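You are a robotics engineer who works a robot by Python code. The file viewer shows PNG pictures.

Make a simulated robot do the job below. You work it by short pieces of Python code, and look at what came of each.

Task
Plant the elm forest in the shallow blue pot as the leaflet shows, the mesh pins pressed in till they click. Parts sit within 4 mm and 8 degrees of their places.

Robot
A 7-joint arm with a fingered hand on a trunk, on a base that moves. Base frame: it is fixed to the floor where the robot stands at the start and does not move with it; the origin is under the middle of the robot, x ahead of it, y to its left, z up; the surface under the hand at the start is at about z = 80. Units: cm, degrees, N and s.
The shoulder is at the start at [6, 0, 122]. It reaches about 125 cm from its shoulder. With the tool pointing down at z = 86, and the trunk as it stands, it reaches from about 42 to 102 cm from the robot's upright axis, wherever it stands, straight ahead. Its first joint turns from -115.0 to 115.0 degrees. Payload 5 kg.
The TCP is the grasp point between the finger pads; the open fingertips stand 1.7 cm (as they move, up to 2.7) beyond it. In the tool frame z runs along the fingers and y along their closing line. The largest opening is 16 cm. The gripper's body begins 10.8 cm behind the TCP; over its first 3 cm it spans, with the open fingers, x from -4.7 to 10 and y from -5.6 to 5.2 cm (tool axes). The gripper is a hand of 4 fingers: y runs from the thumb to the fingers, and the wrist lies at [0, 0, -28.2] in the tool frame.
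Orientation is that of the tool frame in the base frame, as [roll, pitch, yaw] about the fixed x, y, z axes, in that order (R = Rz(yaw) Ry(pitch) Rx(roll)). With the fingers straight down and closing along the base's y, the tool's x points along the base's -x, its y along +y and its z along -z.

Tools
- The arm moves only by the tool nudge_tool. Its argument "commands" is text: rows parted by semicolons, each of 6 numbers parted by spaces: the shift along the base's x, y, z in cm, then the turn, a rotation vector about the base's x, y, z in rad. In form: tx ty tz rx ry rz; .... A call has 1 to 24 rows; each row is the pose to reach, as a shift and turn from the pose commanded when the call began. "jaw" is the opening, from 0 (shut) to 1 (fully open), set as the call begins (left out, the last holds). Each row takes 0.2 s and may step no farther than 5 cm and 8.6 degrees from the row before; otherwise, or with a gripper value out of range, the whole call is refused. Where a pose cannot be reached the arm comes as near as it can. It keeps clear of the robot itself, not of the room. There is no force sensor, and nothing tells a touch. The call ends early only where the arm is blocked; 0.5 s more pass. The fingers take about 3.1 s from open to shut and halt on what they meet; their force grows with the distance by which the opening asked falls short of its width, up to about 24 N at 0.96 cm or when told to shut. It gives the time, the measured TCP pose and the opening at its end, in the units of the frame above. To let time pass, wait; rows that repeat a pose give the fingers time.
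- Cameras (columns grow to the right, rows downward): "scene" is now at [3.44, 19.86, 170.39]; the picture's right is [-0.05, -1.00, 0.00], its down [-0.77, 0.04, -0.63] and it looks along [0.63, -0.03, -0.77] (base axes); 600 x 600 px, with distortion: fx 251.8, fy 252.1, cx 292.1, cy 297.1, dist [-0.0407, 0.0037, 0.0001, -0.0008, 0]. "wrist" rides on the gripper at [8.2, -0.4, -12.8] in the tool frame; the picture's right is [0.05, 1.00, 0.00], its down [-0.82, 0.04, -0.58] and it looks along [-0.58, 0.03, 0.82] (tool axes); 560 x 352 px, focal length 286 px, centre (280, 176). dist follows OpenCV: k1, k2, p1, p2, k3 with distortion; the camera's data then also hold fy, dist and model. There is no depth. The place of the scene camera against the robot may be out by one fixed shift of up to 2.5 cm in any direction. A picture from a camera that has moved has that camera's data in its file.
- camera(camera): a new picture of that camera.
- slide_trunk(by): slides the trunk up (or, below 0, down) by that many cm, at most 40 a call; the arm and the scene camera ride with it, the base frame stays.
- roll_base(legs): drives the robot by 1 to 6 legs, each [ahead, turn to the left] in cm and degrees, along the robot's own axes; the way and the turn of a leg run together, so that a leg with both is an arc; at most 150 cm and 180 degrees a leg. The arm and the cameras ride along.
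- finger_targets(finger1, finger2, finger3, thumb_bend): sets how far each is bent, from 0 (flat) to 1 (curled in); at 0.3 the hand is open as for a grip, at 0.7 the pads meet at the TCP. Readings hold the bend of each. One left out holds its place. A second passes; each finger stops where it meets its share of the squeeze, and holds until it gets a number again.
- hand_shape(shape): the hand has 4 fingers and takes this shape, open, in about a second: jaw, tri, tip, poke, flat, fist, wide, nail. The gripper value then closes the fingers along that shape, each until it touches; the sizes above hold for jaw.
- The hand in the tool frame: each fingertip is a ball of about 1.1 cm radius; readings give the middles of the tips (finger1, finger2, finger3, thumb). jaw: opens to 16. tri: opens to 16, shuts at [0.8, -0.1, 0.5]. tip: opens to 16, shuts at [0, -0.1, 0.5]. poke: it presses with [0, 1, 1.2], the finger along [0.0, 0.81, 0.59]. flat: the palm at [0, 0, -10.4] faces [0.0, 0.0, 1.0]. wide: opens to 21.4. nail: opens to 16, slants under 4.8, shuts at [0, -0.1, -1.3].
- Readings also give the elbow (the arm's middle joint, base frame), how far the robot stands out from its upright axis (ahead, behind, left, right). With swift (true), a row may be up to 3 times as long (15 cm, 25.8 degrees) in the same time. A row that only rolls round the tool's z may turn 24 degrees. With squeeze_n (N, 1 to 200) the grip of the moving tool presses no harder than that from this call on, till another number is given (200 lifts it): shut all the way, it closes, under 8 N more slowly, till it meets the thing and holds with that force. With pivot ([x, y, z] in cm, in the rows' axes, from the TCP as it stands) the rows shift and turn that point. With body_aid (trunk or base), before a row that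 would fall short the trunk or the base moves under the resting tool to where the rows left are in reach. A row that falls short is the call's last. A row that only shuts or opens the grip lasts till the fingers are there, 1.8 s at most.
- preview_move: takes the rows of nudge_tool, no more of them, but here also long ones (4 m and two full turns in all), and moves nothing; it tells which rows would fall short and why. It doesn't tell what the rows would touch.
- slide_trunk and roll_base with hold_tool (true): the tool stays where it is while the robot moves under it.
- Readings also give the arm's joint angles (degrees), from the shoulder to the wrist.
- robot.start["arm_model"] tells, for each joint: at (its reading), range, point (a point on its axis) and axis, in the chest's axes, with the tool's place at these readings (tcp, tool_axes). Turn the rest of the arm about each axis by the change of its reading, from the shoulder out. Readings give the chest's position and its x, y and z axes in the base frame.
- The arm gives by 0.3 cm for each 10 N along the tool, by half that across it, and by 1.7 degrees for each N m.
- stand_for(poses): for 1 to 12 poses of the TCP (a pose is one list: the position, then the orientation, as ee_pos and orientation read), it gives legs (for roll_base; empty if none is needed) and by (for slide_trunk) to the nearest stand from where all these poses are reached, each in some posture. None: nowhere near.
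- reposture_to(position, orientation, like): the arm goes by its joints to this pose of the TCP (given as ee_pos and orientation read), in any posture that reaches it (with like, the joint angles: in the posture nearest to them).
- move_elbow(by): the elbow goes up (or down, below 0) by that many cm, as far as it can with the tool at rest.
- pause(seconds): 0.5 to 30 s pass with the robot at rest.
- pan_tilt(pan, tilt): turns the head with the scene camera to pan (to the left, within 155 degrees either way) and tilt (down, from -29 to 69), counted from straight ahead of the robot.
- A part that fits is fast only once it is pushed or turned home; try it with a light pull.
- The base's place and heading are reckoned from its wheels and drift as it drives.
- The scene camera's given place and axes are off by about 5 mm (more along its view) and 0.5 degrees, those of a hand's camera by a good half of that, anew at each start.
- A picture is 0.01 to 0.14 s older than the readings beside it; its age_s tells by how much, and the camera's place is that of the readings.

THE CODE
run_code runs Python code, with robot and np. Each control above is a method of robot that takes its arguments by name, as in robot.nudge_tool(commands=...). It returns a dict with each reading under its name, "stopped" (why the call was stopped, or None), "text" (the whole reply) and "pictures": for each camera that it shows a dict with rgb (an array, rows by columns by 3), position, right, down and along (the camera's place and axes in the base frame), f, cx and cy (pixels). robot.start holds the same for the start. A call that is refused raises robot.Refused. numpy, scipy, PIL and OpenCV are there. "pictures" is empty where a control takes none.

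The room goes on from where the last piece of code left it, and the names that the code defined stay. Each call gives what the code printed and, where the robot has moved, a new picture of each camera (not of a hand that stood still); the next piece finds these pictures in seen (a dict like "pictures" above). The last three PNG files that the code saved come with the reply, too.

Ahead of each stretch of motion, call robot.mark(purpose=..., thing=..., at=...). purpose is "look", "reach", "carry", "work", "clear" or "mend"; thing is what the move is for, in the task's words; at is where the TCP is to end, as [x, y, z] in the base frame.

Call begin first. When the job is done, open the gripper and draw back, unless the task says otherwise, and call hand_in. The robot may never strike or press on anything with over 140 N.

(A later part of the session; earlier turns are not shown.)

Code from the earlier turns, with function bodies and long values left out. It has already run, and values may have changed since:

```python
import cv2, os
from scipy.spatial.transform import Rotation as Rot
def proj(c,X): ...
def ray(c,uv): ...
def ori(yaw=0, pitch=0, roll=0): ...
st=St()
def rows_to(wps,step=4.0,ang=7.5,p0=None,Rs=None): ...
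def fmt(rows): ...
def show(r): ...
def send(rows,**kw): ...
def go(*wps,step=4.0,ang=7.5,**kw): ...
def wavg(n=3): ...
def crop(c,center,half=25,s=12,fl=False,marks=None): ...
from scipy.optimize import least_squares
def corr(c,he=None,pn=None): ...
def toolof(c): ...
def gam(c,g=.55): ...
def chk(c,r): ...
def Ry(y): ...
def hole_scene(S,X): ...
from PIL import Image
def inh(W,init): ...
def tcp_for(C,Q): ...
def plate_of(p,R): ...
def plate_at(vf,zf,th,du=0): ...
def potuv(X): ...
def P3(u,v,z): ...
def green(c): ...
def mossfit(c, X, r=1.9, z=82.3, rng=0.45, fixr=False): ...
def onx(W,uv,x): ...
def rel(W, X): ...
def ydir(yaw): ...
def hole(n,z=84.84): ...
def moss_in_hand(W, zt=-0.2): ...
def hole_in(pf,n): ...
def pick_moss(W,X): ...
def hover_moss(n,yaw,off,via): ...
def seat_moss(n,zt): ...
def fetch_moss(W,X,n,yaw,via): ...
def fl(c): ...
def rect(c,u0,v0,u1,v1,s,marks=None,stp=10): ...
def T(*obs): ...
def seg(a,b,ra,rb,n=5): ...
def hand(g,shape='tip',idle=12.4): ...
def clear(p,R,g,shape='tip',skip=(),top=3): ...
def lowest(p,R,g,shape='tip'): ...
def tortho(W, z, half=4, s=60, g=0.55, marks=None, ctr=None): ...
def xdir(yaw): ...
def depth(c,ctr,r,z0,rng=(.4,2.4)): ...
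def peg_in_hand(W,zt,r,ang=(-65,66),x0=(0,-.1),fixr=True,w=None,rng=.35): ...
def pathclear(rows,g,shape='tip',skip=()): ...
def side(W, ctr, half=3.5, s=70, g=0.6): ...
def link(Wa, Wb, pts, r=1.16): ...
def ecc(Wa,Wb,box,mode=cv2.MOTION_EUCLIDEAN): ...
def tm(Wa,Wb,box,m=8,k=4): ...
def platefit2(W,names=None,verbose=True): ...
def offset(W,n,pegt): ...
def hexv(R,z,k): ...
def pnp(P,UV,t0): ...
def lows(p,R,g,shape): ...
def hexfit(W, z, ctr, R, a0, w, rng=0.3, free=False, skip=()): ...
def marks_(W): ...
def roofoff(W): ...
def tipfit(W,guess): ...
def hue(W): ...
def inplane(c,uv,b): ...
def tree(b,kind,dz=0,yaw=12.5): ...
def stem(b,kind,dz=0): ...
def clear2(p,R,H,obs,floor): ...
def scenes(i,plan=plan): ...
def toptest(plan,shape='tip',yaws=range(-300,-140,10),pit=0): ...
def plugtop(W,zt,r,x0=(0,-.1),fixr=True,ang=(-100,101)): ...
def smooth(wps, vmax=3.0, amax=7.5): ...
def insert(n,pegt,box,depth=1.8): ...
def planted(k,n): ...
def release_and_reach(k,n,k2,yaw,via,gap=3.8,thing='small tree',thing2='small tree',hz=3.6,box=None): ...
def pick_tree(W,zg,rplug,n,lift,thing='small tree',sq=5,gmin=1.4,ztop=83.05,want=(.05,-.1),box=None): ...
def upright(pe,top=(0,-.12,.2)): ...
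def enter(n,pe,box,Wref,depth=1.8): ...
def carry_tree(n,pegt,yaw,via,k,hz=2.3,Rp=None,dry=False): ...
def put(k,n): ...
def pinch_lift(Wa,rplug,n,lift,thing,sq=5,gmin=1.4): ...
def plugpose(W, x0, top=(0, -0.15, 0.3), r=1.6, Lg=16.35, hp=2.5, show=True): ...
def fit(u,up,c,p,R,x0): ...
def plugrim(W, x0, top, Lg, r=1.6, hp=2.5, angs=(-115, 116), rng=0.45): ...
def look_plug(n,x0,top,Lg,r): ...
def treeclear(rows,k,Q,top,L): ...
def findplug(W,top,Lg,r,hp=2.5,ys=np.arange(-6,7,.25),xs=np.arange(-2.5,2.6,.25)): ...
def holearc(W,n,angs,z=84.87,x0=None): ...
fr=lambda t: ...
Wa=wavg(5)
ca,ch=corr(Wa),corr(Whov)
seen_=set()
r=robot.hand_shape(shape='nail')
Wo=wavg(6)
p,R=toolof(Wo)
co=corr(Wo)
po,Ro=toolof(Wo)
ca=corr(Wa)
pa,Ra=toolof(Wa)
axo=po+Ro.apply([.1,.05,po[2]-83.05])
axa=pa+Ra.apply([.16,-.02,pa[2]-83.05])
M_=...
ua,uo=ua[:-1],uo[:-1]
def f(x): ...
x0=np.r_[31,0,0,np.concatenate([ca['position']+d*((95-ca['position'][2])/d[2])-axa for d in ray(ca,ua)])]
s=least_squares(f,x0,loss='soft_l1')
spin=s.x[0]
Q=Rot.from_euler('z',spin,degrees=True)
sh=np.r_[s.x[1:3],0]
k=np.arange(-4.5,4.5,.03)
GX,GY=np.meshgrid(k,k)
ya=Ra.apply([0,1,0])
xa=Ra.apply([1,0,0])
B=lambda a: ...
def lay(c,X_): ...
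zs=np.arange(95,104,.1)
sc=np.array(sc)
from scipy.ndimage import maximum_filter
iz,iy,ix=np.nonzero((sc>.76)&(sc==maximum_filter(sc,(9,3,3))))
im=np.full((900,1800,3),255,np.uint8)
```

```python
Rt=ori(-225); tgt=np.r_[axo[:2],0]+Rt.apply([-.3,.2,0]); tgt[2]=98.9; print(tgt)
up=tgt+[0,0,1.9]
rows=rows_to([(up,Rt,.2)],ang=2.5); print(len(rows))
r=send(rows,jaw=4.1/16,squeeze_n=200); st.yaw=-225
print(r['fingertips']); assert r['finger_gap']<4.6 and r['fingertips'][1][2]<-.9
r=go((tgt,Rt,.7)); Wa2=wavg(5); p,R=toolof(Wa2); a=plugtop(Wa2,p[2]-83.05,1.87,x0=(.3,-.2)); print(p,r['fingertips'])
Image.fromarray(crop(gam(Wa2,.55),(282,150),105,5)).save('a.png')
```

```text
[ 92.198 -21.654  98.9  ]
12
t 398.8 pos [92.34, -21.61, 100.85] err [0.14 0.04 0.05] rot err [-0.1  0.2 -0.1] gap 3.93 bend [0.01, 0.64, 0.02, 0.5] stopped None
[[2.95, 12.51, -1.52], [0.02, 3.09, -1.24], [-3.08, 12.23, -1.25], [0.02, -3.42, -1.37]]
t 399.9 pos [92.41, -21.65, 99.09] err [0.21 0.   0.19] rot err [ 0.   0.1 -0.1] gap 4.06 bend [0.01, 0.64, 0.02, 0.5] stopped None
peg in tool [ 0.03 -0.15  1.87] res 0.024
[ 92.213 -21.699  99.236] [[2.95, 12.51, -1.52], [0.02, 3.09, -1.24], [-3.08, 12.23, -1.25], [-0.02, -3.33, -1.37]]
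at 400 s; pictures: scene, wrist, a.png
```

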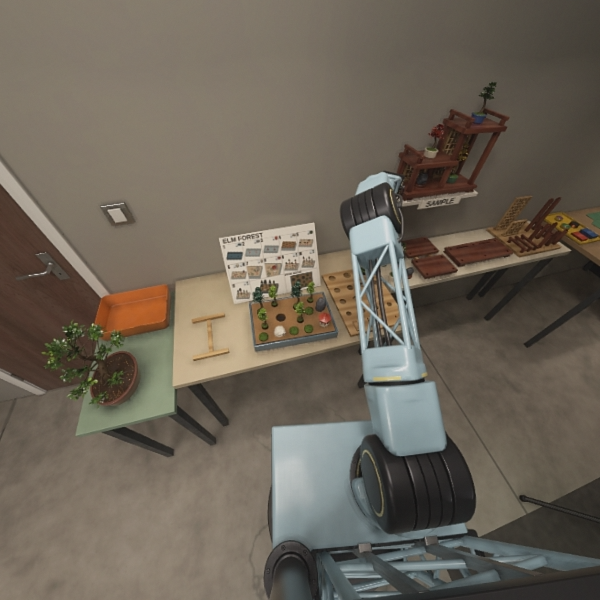

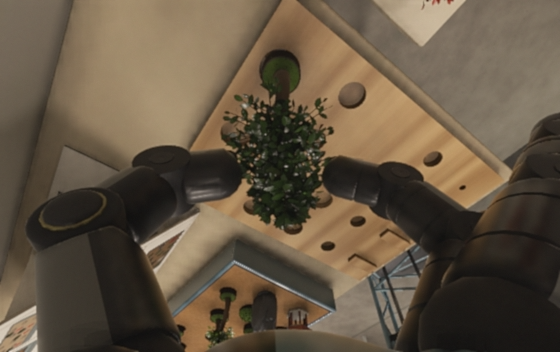

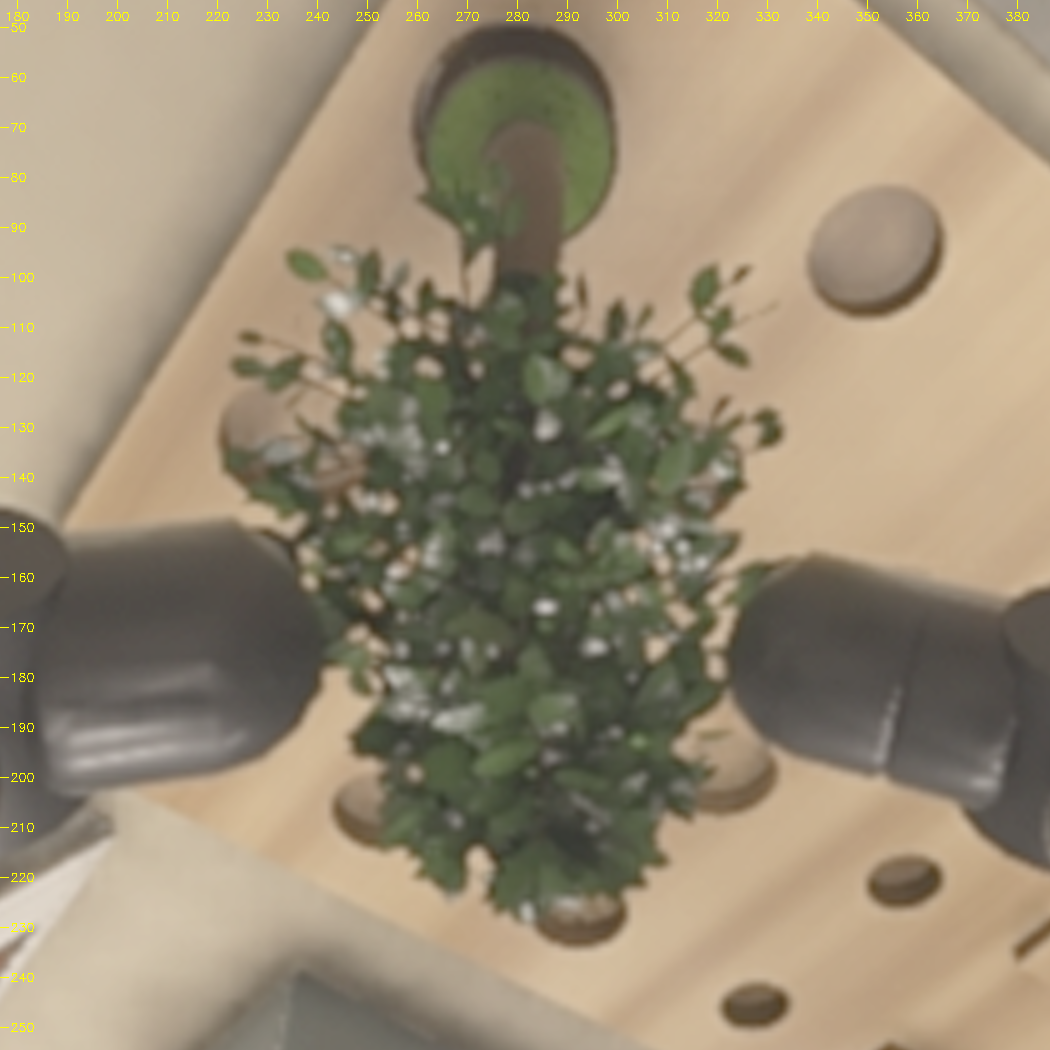

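```python
c2=corr(Wa2); p2,R2=toolof(Wa2)
def lv(c,z,ctr,half=3,s=100):
    k=(np.arange(int(2*half*s))+.5)/s-half; Y,X=np.meshgrid(k,-k); ya=R2.apply([0,1,0]); xa=R2.apply([1,0,0]); P=np.r_[ctr[:2],z]+X[...,None]*xa+Y[...,None]*ya; P[...,2]=z
    uv=proj(c,P).astype(np.float32); im=cv2.remap(gam(c,.55)['rgb'],uv[...,0],uv[...,1],cv2.INTER_CUBIC); ov=im.copy()
    for i in range(-half,half+1):
        q=int((i+half)*s); col=(255,255,0) if i==0 else (255,255,255); cv2.line(ov,(q,0),(q,im.shape[0]),col,1); cv2.line(ov,(0,q),(im.shape[0],q),col,1)
    return cv2.addWeighted(im,.7,ov,.3,0)
Image.fromarray(np.vstack([np.hstack([lv(c_,z,p2) for c_ in (co,c2)]) for z in (102.2,83.05)])).save('a.png')
print(R2.inv().apply(axo-p2), np.degrees((R2*Rt.inv()).as_rotvec()))
```

```text
[ 0.294 -0.305 16.183] [-0.118  0.301 -0.107]
at 400 s; pictures: a.png
```

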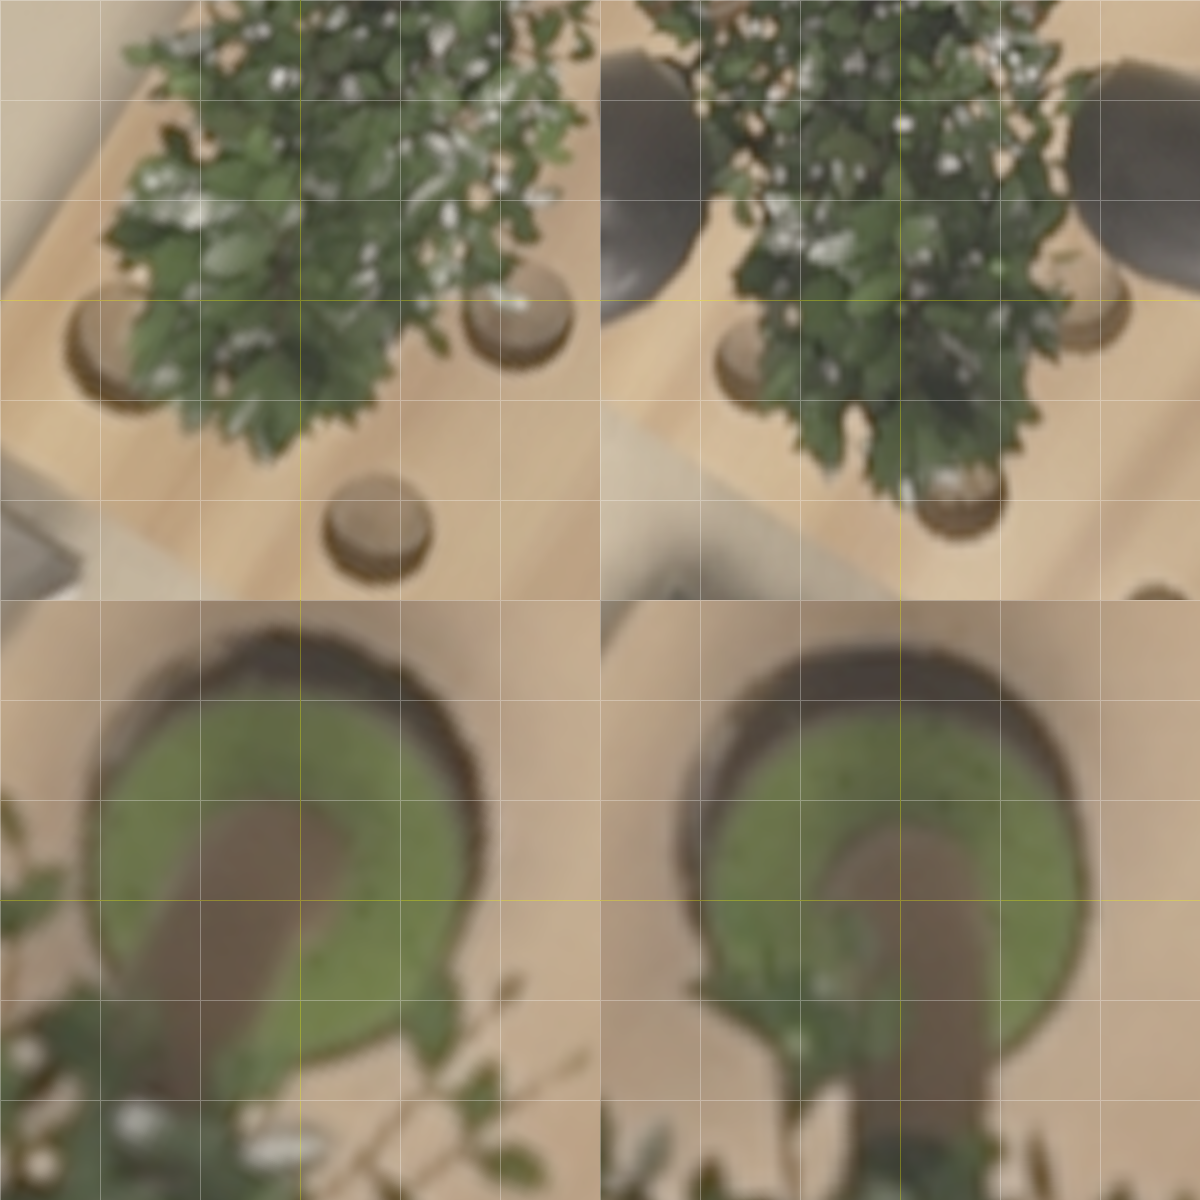

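```python
tg=st.p+st.R.apply([-.28,0,0])
r=send([(tg,st.R)]*6,jaw=0,squeeze_n=6); Wb=wavg(5); p,R=toolof(Wb); print(p,r['fingertips']); a=plugtop(Wb,p[2]-83.05,1.87,x0=(.3,-.15))
print(tm(Wa2,Wb,(268,186,300,220),m=16))
Image.fromarray(np.hstack([crop(gam(w,.55),(282,140),95,5) for w in (Wa2,Wb)])).save('a.png')
```

```text
t 401.6 pos [92.14, -21.49, 99.34] err [ 0.14 -0.03  0.44] rot err [ 0.1 -0.1 -0.1] gap 3.23 bend [0.01, 0.65, 0.03, 0.55] stopped None
[ 92.089 -21.435  99.213] [[2.95, 12.51, -1.52], [0.02, 2.96, -1.19], [-3.0, 12.16, -1.23], [0.01, -2.48, -1.48]]
peg in tool [0.32 0.04 1.87] res 0.039
(0.35, array([7.5 , 0.75]))
at 402 s; pictures: scene, wrist, a.png
```

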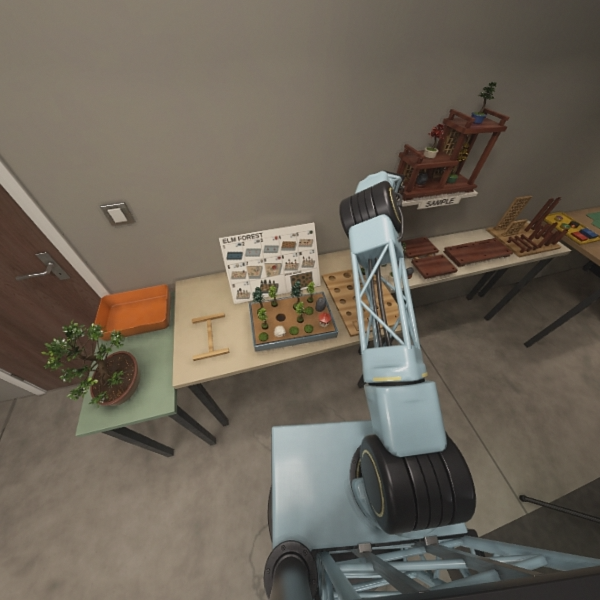

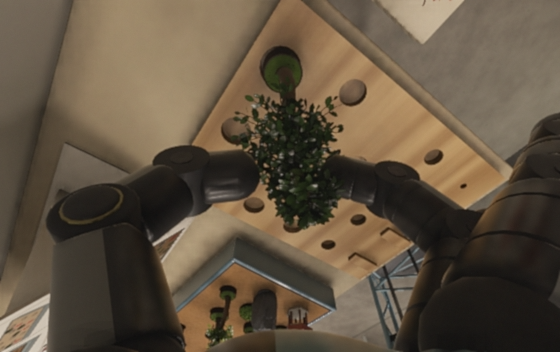

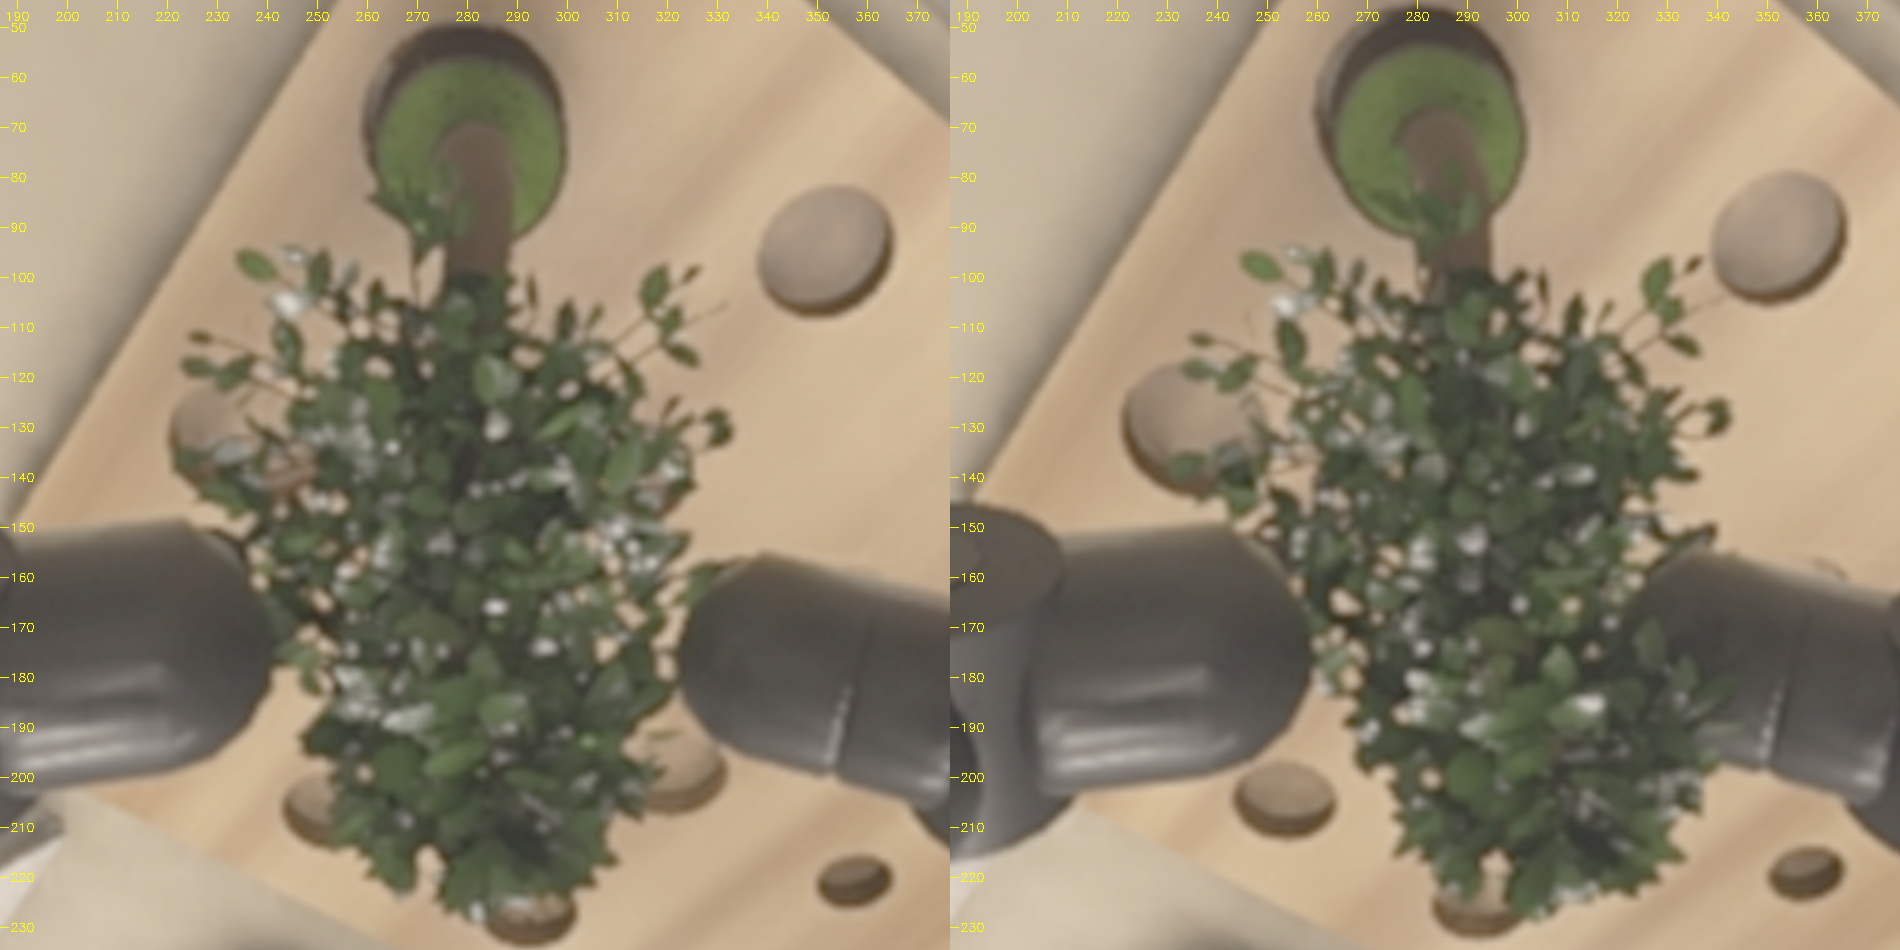

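```python
tg=st.p+[0,0,.62]+st.R.apply([.08,0,0])
r=send([(tg,st.R)]*5); Wb2=wavg(5); p,R=toolof(Wb2); print(p,r['fingertips']); a=plugtop(Wb2,p[2]-83.05,1.87,x0=(.3,-.15))
Image.fromarray(np.hstack([crop(gam(w,.55),(282,140),95,5) for w in (Wa2,Wb2)])).save('a.png')
```

```text
t 402.8 pos [92.22, -21.56, 99.55] err [ 0.16 -0.05  0.03] rot err [-0.   0.  -0.1] gap 2.83 bend [0.01, 0.65, 0.03, 0.58] stopped None
[ 92.136 -21.495  99.601] [[2.95, 12.51, -1.52], [0.02, 2.96, -1.19], [-3.0, 12.16, -1.23], [-0.01, -1.98, -1.48]]
peg in tool [ 0.24 -0.08  1.87] res 0.038
at 403 s; pictures: scene, wrist, a.png
```

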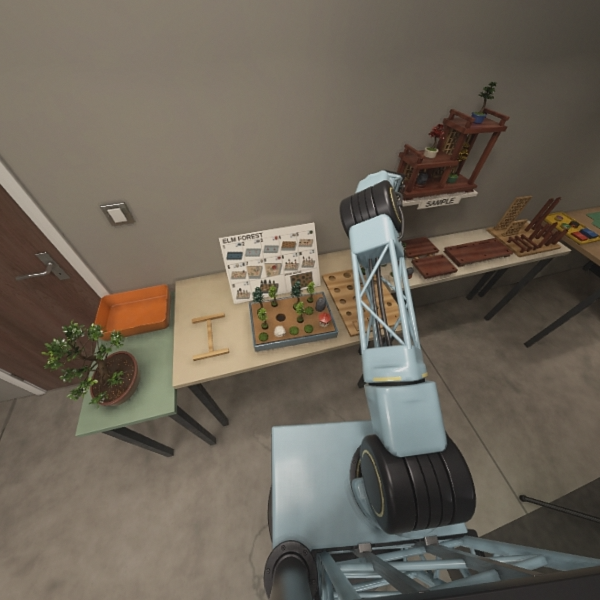

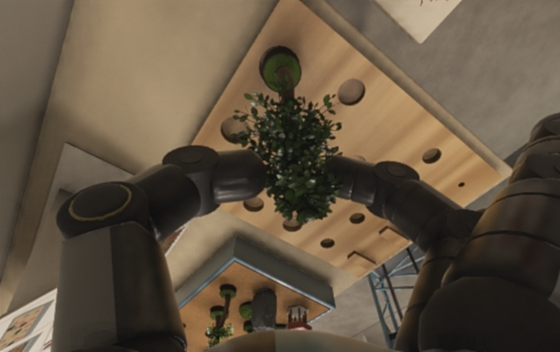

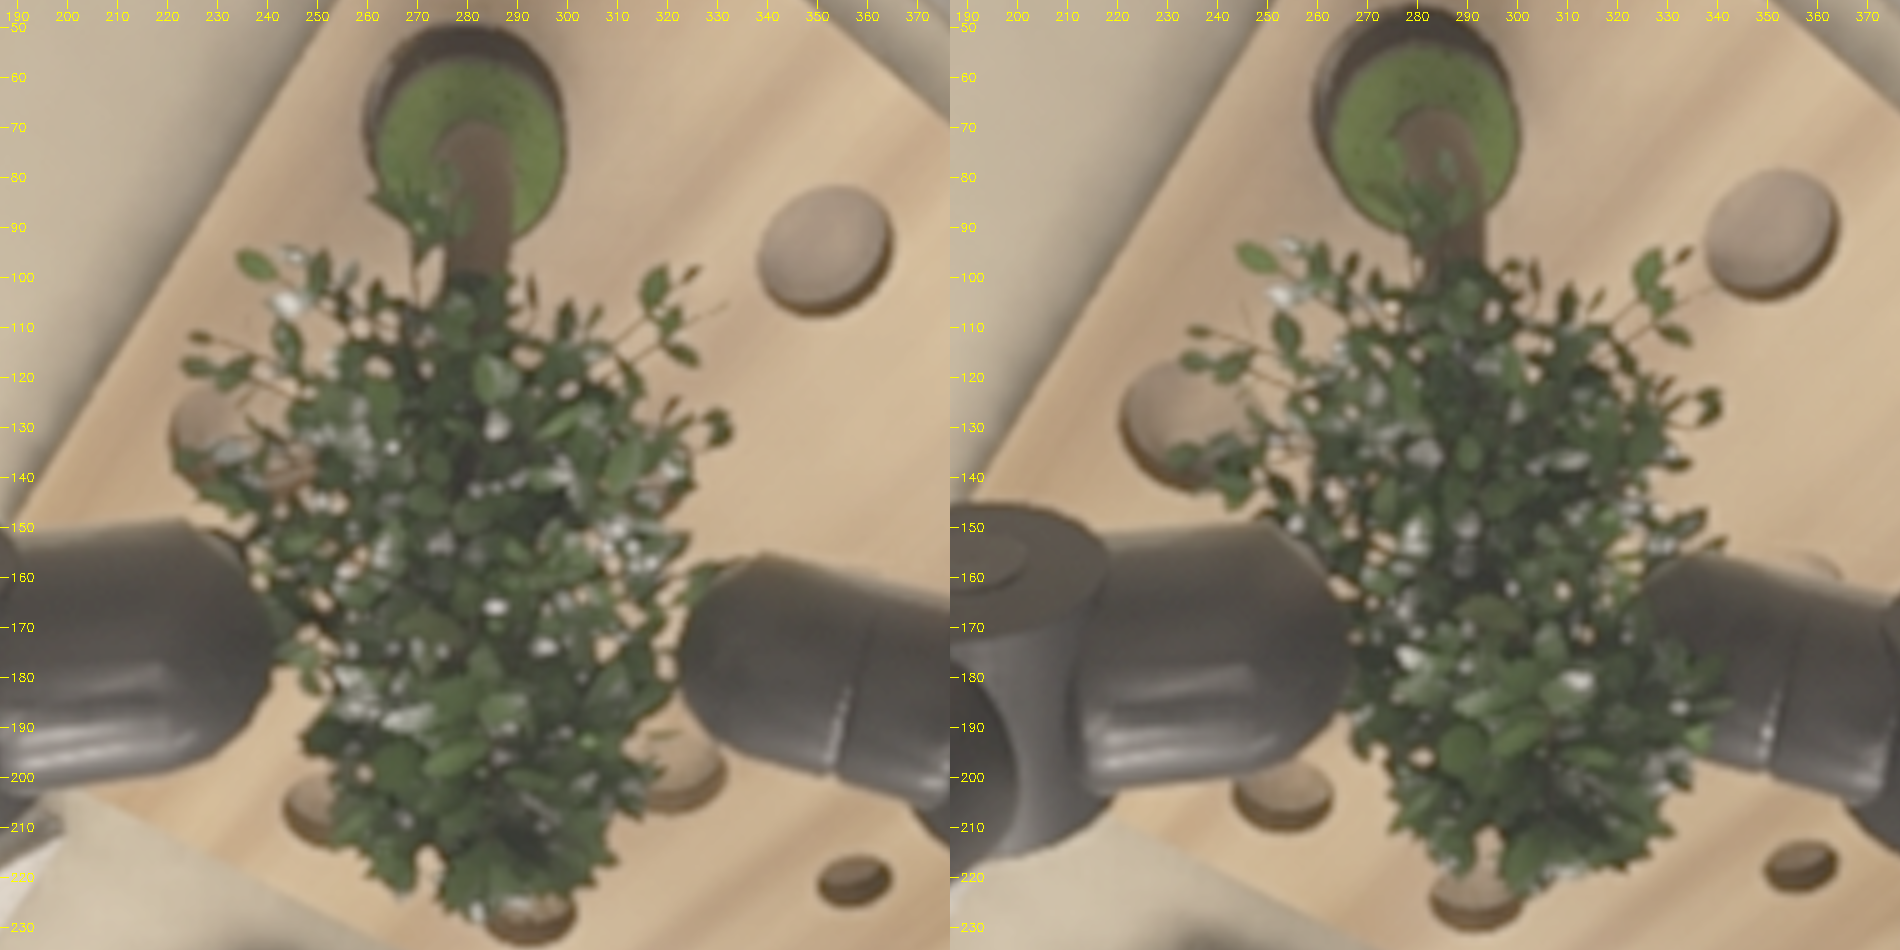

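```python
tg=st.p+[0,0,1.2]+st.R.apply([0,-.6,0])
r=send(rows_to([(tg,st.R,.28)])+[(tg,st.R)]); Wb3=wavg(5); p,R=toolof(Wb3); print(p,r['fingertips']); a=plugtop(Wb3,p[2]-83.05,1.87,x0=(.3,.4))
Image.fromarray(np.hstack([crop(gam(w,.55),(285,135),95,5) for w in (Wb2,Wb3)])).save('a.png')
```

```text
t 404.4 pos [92.55, -21.22, 100.93] err [ 0.07 -0.13  0.21] rot err [-0.   0.  -0.1] gap 2.27 bend [0.01, 0.65, 0.03, 0.61] stopped None
[ 92.552 -21.098 100.838] [[2.95, 12.51, -1.52], [0.02, 2.96, -1.19], [-3.0, 12.16, -1.23], [0.07, -1.38, -1.32]]
peg in tool [-0.04  0.63  1.87] res 0.026
at 404 s; pictures: scene, wrist, a.png
```

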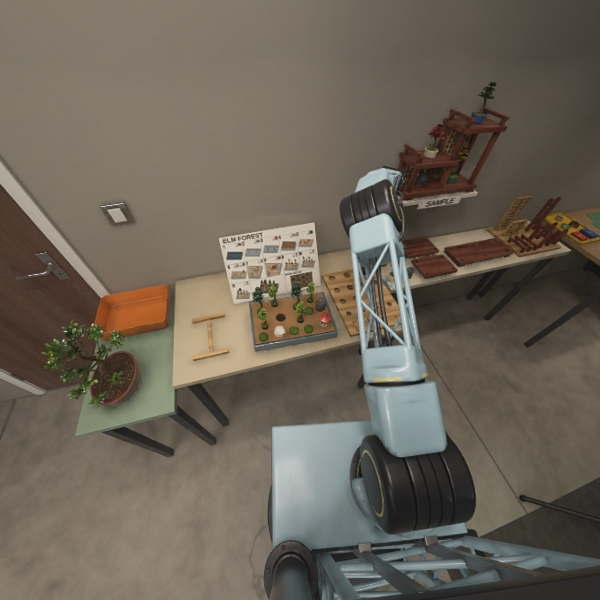

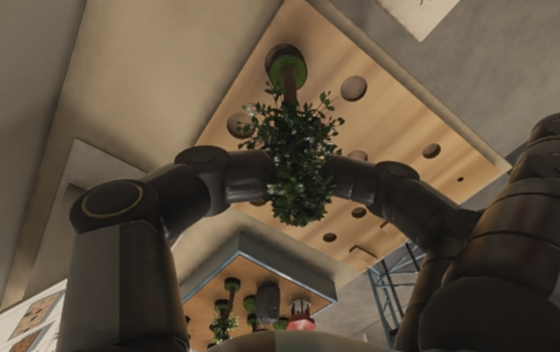

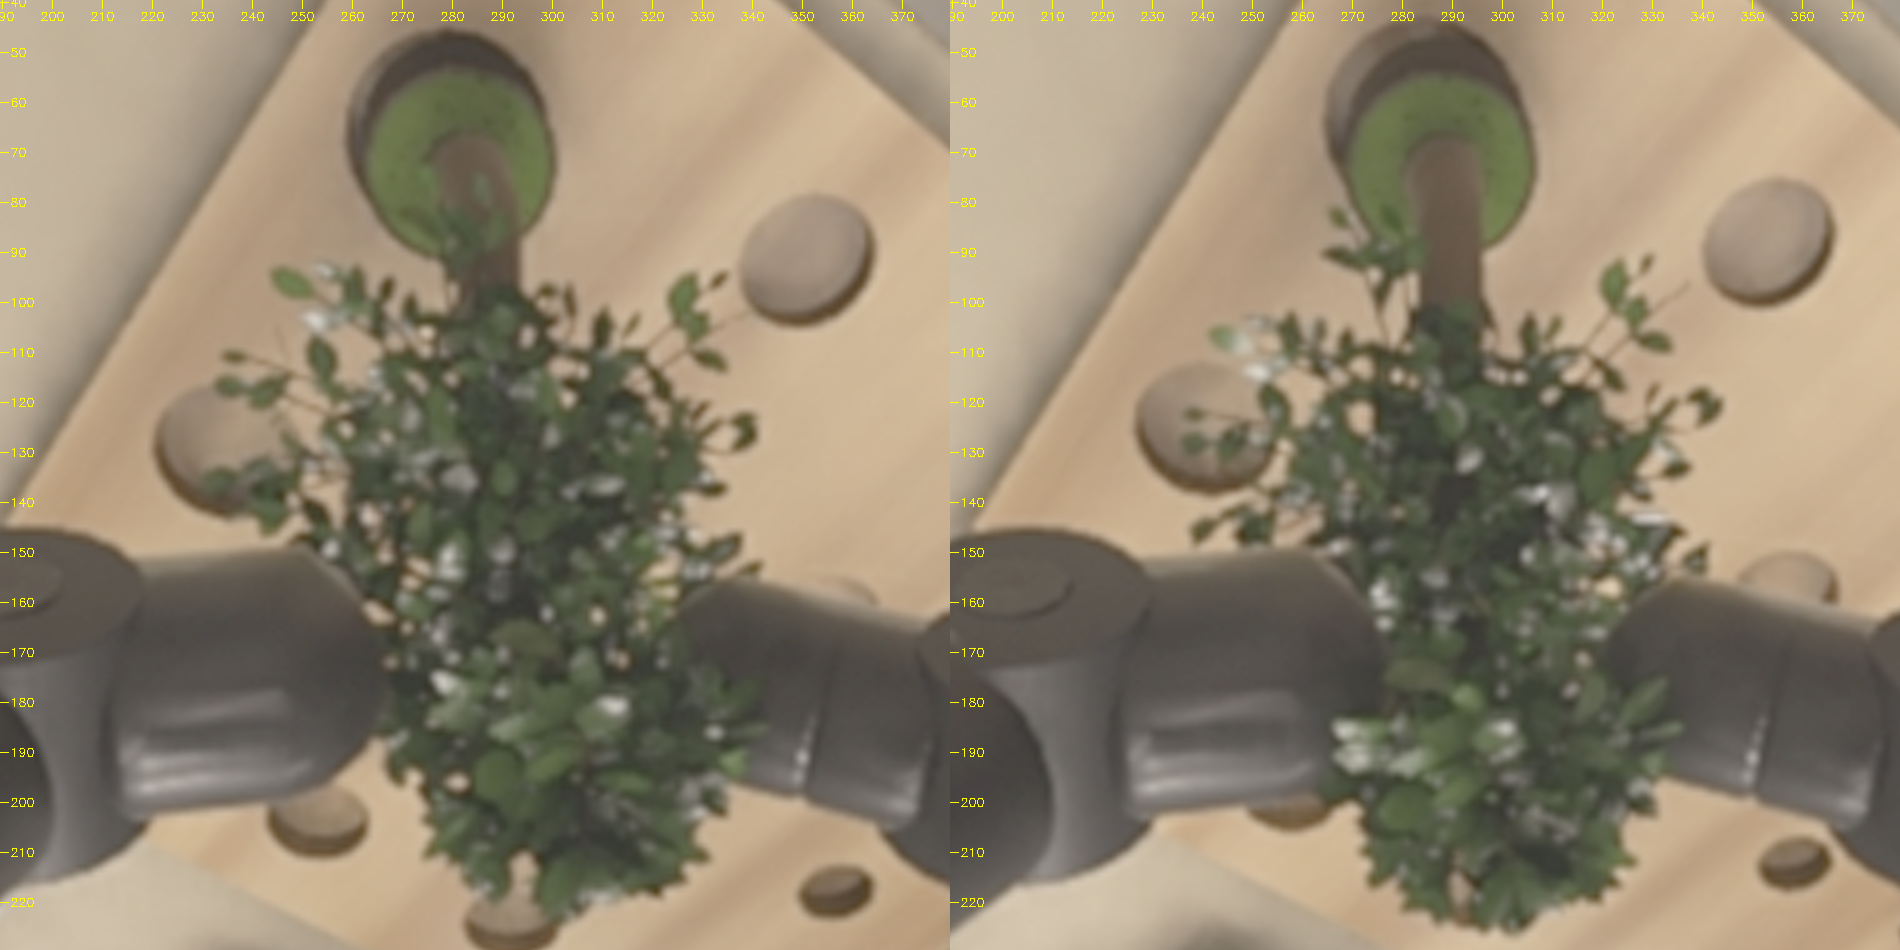

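```python
robot.mark(purpose='carry',thing='tall tree',at=[*hole('L')[:2].round(1),102.1])
r=go((st.p+[0,0,1.5],st.R,.8),(st.p+[-2.2,1.5,6.5],st.R,2))
Wc=wavg(5); topl=np.array([0,.75,-2.4]); Ll=21.43
x0=findplug(Wc,topl,Ll,1.9); x,mk=plugrim(Wc,x0,topl,Ll,r=1.9); print(r['fingertips'],tm(Wb3,Wc,(282,186,322,220),m=12))
peb=toolof(Wc)[1].inv().apply(peg_in_hand(Wc,x[2],1.9,ang=(-70,71),x0=x[:2],w=[1,1,1]))
Image.fromarray(np.hstack([crop(gam(Wb3,.55),(285,135),95,5),crop(gam(Wc,.55),(285,135),95,5,marks=mk[::2])])).save('a.png')
```

```text
t 405.8 pos [90.36, -19.72, 107.4] err [ 0.08 -0.13  0.18] rot err [-0.  -0.1 -0.1] gap 1.79 bend [0.07, 0.69, 0.07, 0.84] stopped None
plug end in tool [-1.23  1.75 18.97] r 1.85 world lean [-4.2  0.5] res 0.023
[[3.03, 11.87, -0.9], [-0.05, 2.37, -1.32], [-3.01, 11.76, -0.92], [0.05, -1.07, -1.46]] (0.59, array([2.5, 6.5]))
peg in tool [-1.09  1.71  1.9 ] res 0.001
at 406 s; pictures: scene, wrist, a.png
```

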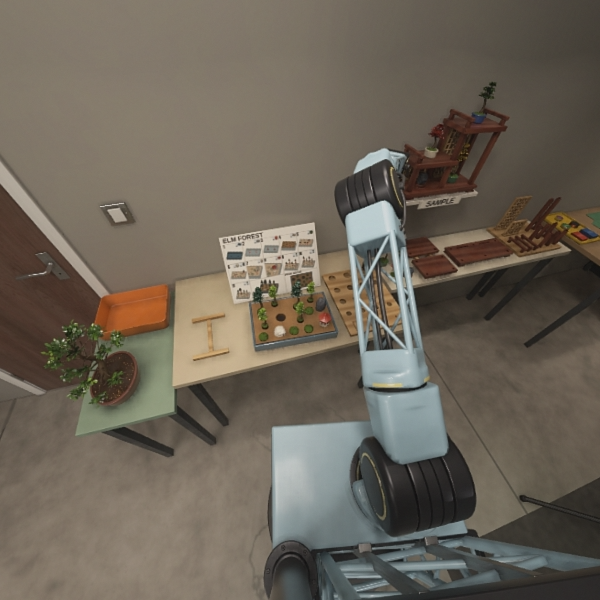

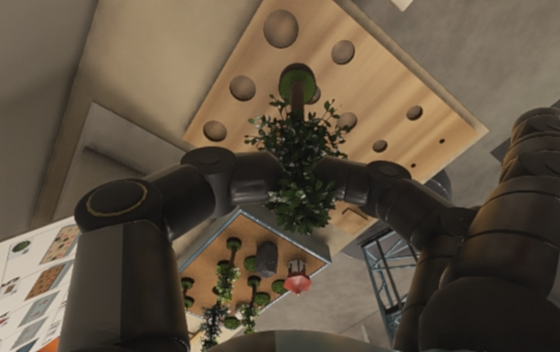

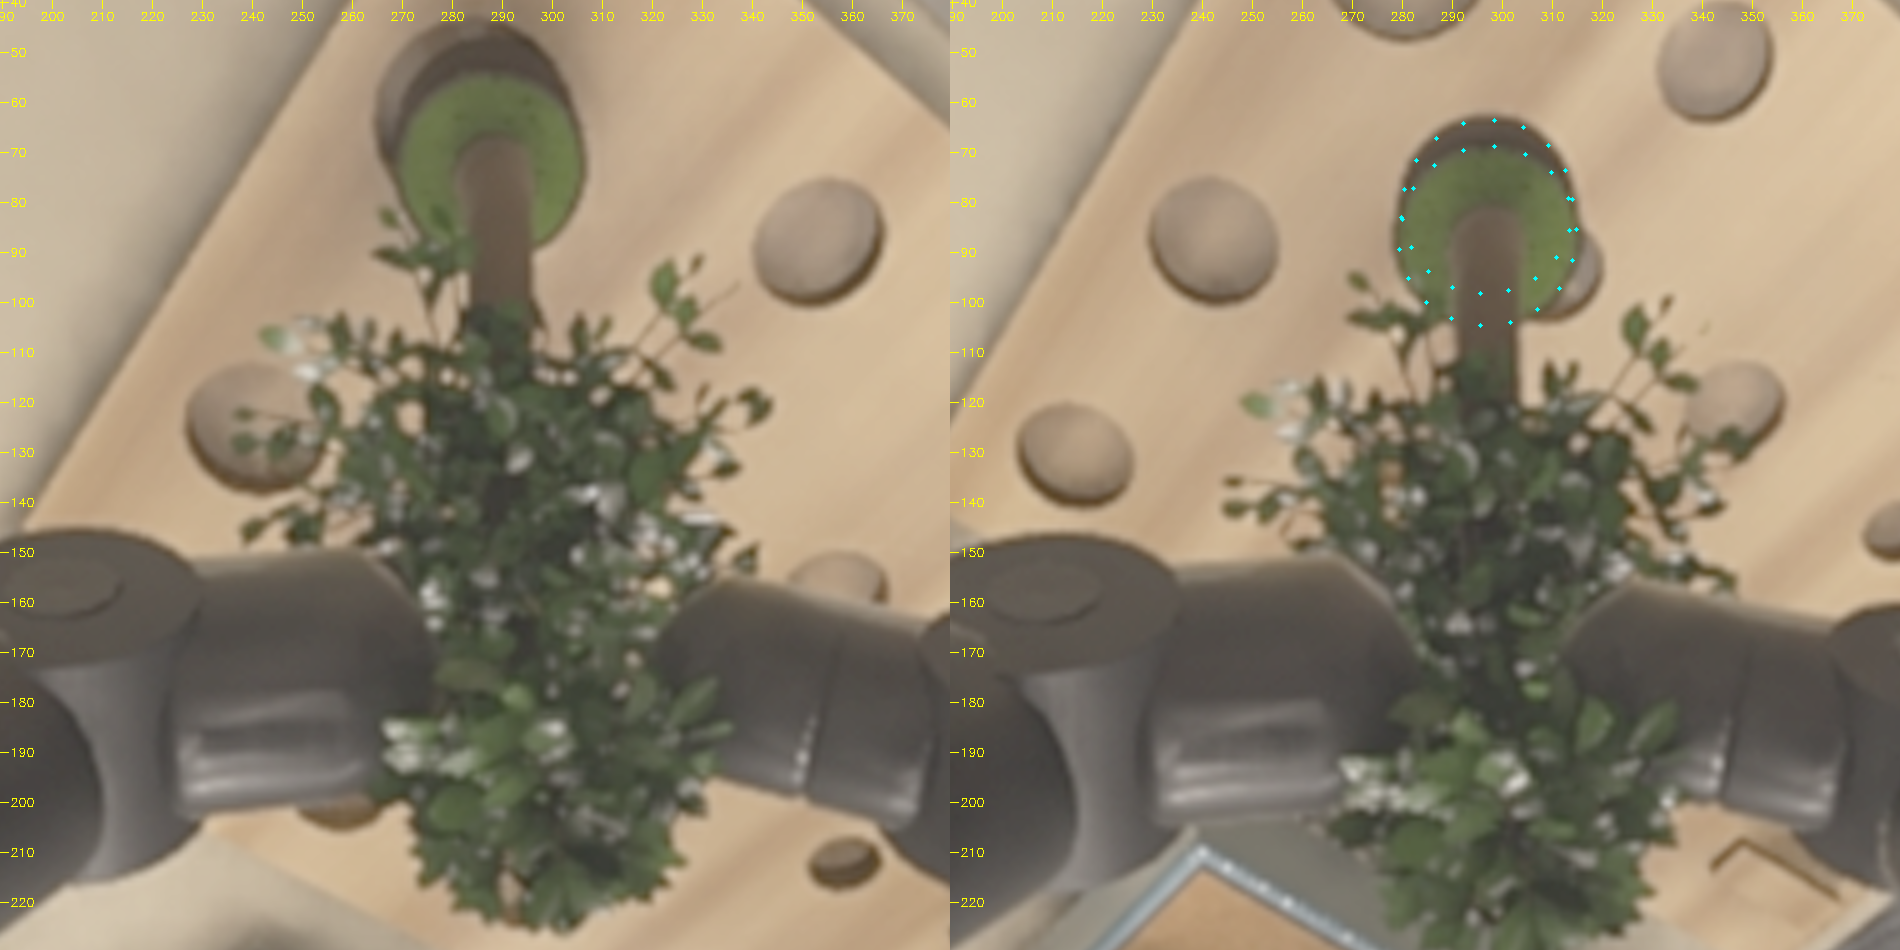

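```python
W2=seen['wrist']; Wn=wavg(5)
for w in (W2,Wn): print(tm(Wc,w,(282,190,322,226),m=8),tm(Wc,w,(282,64,314,96),m=8),tm(Wc,w,(200,145,260,205)),tm(Wc,w,(335,155,380,205)))
XL=s.x[3:].reshape(-1,3)[[0,1,2,3,4,7]]+[0,0,2.5]   # leaves, from the plug's end, as the tree stood at first
def fitL(W,px,x0):
    c=corr(W); p,R=toolof(W); xe,_=plugrim(W,x0,topl,Ll,r=1.9); a_=(xe-topl)/Ll; ut=proj(c,p+R.apply(xe-2.5*a_))
    def f(x):
        Q=Rot.from_rotvec(x[3:6]); L=lambda Y:p+R.apply(x[:3]+Q.apply(Ra.inv().apply(Y)))
        return np.r_[(proj(c,L(XL))-px).ravel(),2*(proj(c,L(np.array([0,0,2.5])))-ut)]
    q=least_squares(f,np.r_[xe,0,0,0],loss='soft_l1',f_scale=.5); Q=Rot.from_rotvec(q.x[3:])
    print('end',q.x[:3].round(2),'rot',np.degrees(q.x[3:]).round(1),'tuft',(q.x[:3]+Q.apply(Ra.inv().apply([0,0,21.5]))).round(2),'res',np.abs(q.fun).max().round(1)); return q.x[:3],Q
pc_=(np.array([(1256,403),(1235,508),(1233,482),(1683,381),(1666,305),(1634,325)])-[950,0])/5+[189.5,39.5]
pb_=np.array([(277,338),(243,442),(243,414),(707,341),(697,263),(664,280)])/5+[189.5,39.5]
e3,Q3=fitL(Wb3,pb_,[.4,.6]); ec,Qc=fitL(Wc,pc_,[-1.2,1.7])
Image.fromarray(np.hstack([crop(gam(w,.45),(298,190),50,9) for w in (Wb3,Wn)])).save('a.png')
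print(robot.camera(camera='wrist')['text'][:300])
```

```text
(1.0, array([0., 0.])) (1.0, array([0., 0.])) (1.0, array([0., 0.])) (1.0, array([0., 0.]))
(1.0, array([0., 0.])) (1.0, array([0., 0.])) (1.0, array([0., 0.])) (1.0, array([0., 0.]))
plug end in tool [ 0.3   0.54 19.03] r 1.83 world lean [ 0.8 -0.3] res 0.022
end [ 0.32  0.54 19.07] rot [  0.2   1.8 -10.3] tuft [-0.3   0.79 -2.42] res 0.7
plug end in tool [-1.23  1.75 18.97] r 1.85 world lean [-4.2  0.5] res 0.024
end [-1.12  1.72 18.86] rot [ -2.2  -1.6 -15.2] tuft [-0.55  0.94 -2.62] res 0.9
taken
at 406 s; pictures: a.png
```

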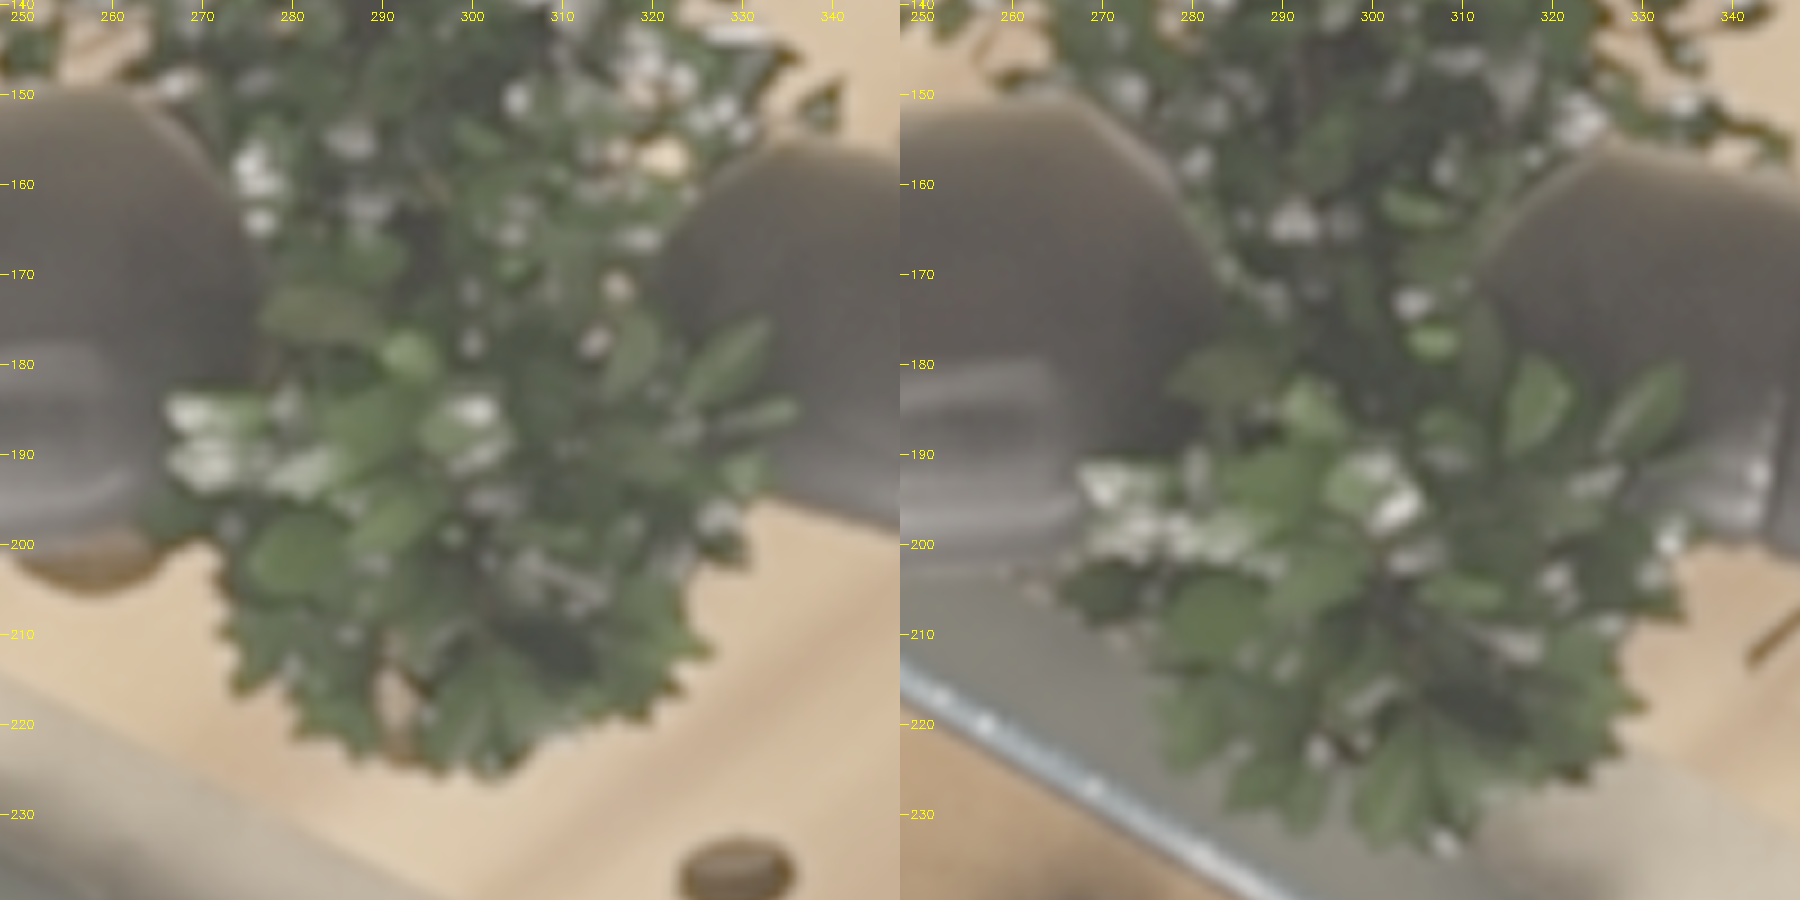

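```python
topl=np.array([-.55,.94,-2.62]); Ll=21.5; pel=ec.copy()
Rp=ori(-255.5)*Qc.inv(); Rnow=st.R; fr=lambda t:Rot.from_rotvec((Rp*Rnow.inv()).as_rotvec()*t)*Rnow
hv=hole('L')+[0,0,2.3]-Rp.apply(pel); print(hv)
via=[(np.array([85,-12,116.]),fr(.25)),(np.array([76,2,123.]),fr(.6)),(np.array([68.5,15,123.6]),fr(.9)),(hv+[.3,-.9,14],Rp),(hv+[0,0,9],Rp)]
rows=smooth(via+[(hv,Rp)],3.2); print(len(rows),treeclear(rows,'l',Qc,topl,21.5),pathclear(rows,2,'nail',skip=('l',)))
print(robot.preview_move(commands=fmt(rows[:24]))['text'][:400])
print(treeclear([(hv-[0,0,4.08],Rp)],'l',Qc,topl,21.5), clear(hv-[0,0,4.08],Rp,4.4,'nail',skip=('l',)))
```

```text
[ 65.6    20.171 106.074]
23 (2.9, 'M2', 14) [((7.7, 'thumb', 'M2'), 22), ((8.5, 'thumb', 'M2'), 21), ((10.2, 'thumb', 'M2'), 20)]
every row is in reach
fingertips at the last pose, as now bent (base frame): [[53.9, 17.3, 106.7], [63.3, 20.2, 107.3], [53.9, 23.3, 106.5], [66.8, 20.1, 107.7]]
(2.7, 'S3', 0) [(4.8, 'thumb', 'M2'), (5.7, 'idle', 'S3'), (6.4, 'thumb', 'S1')]
at 406 s; pictures: scene, wrist
```

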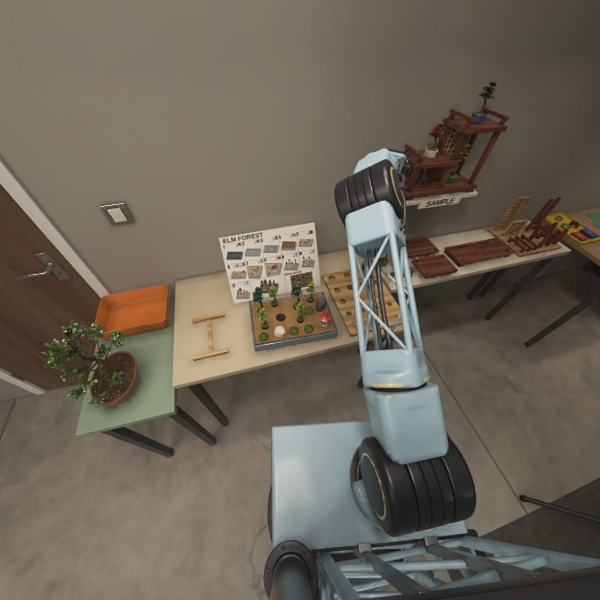

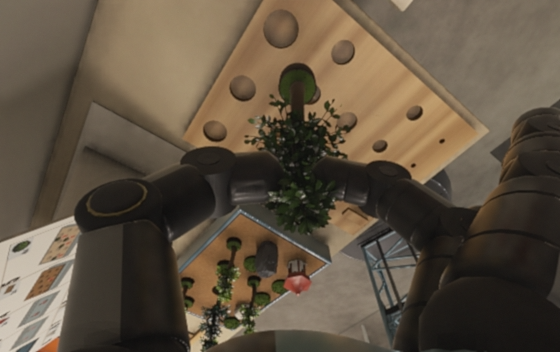

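```python
rows=smooth(via[:2]+[(np.array([68.3,15.5,123.3]),fr(.92)),(hv+[0,0,15.3],Rp)],3.0); print(len(rows),treeclear(rows,'l',Qc,topl,21.5))
r=send(rows,squeeze_n=4); st.yaw=-270.7; W=wavg(4); print(r['fingertips'],r['joint angles'])
print(tm(Wc,W,(282,190,322,226),m=10))
x0=findplug(W,topl,Ll,1.9,xs=np.arange(-4,3,.25)); x,mk=plugrim(W,x0,topl,Ll,r=1.9)
Image.fromarray(np.hstack([crop(gam(Wc,.55),(290,140),100,4),crop(gam(W,.55),(290,140),100,4,marks=mk[::2])])).save('a.png')
```

```text
20 (2.6, 'M2', 15)
t 410.3 pos [65.72, 20.25, 121.53] err [0.12 0.08 0.16] rot err [ 0.  -0.   0.1] gap 1.57 bend [0.19, 0.69, 0.13, 0.84] stopped None
[[3.01, 10.42, -0.19], [0.01, 2.35, -1.37], [-2.98, 11.02, -0.24], [0.05, -1.07, -1.46]] [-72.0, 40.4, -77.5, 100.7, 40.6, 71.1, 165.2]
(0.35, array([1.25, 1.75]))
plug end in tool [-0.96  2.49 18.82] r 1.89 world lean [-1.8 -0.2] res 0.027
at 410 s; pictures: scene, wrist, a.png
```

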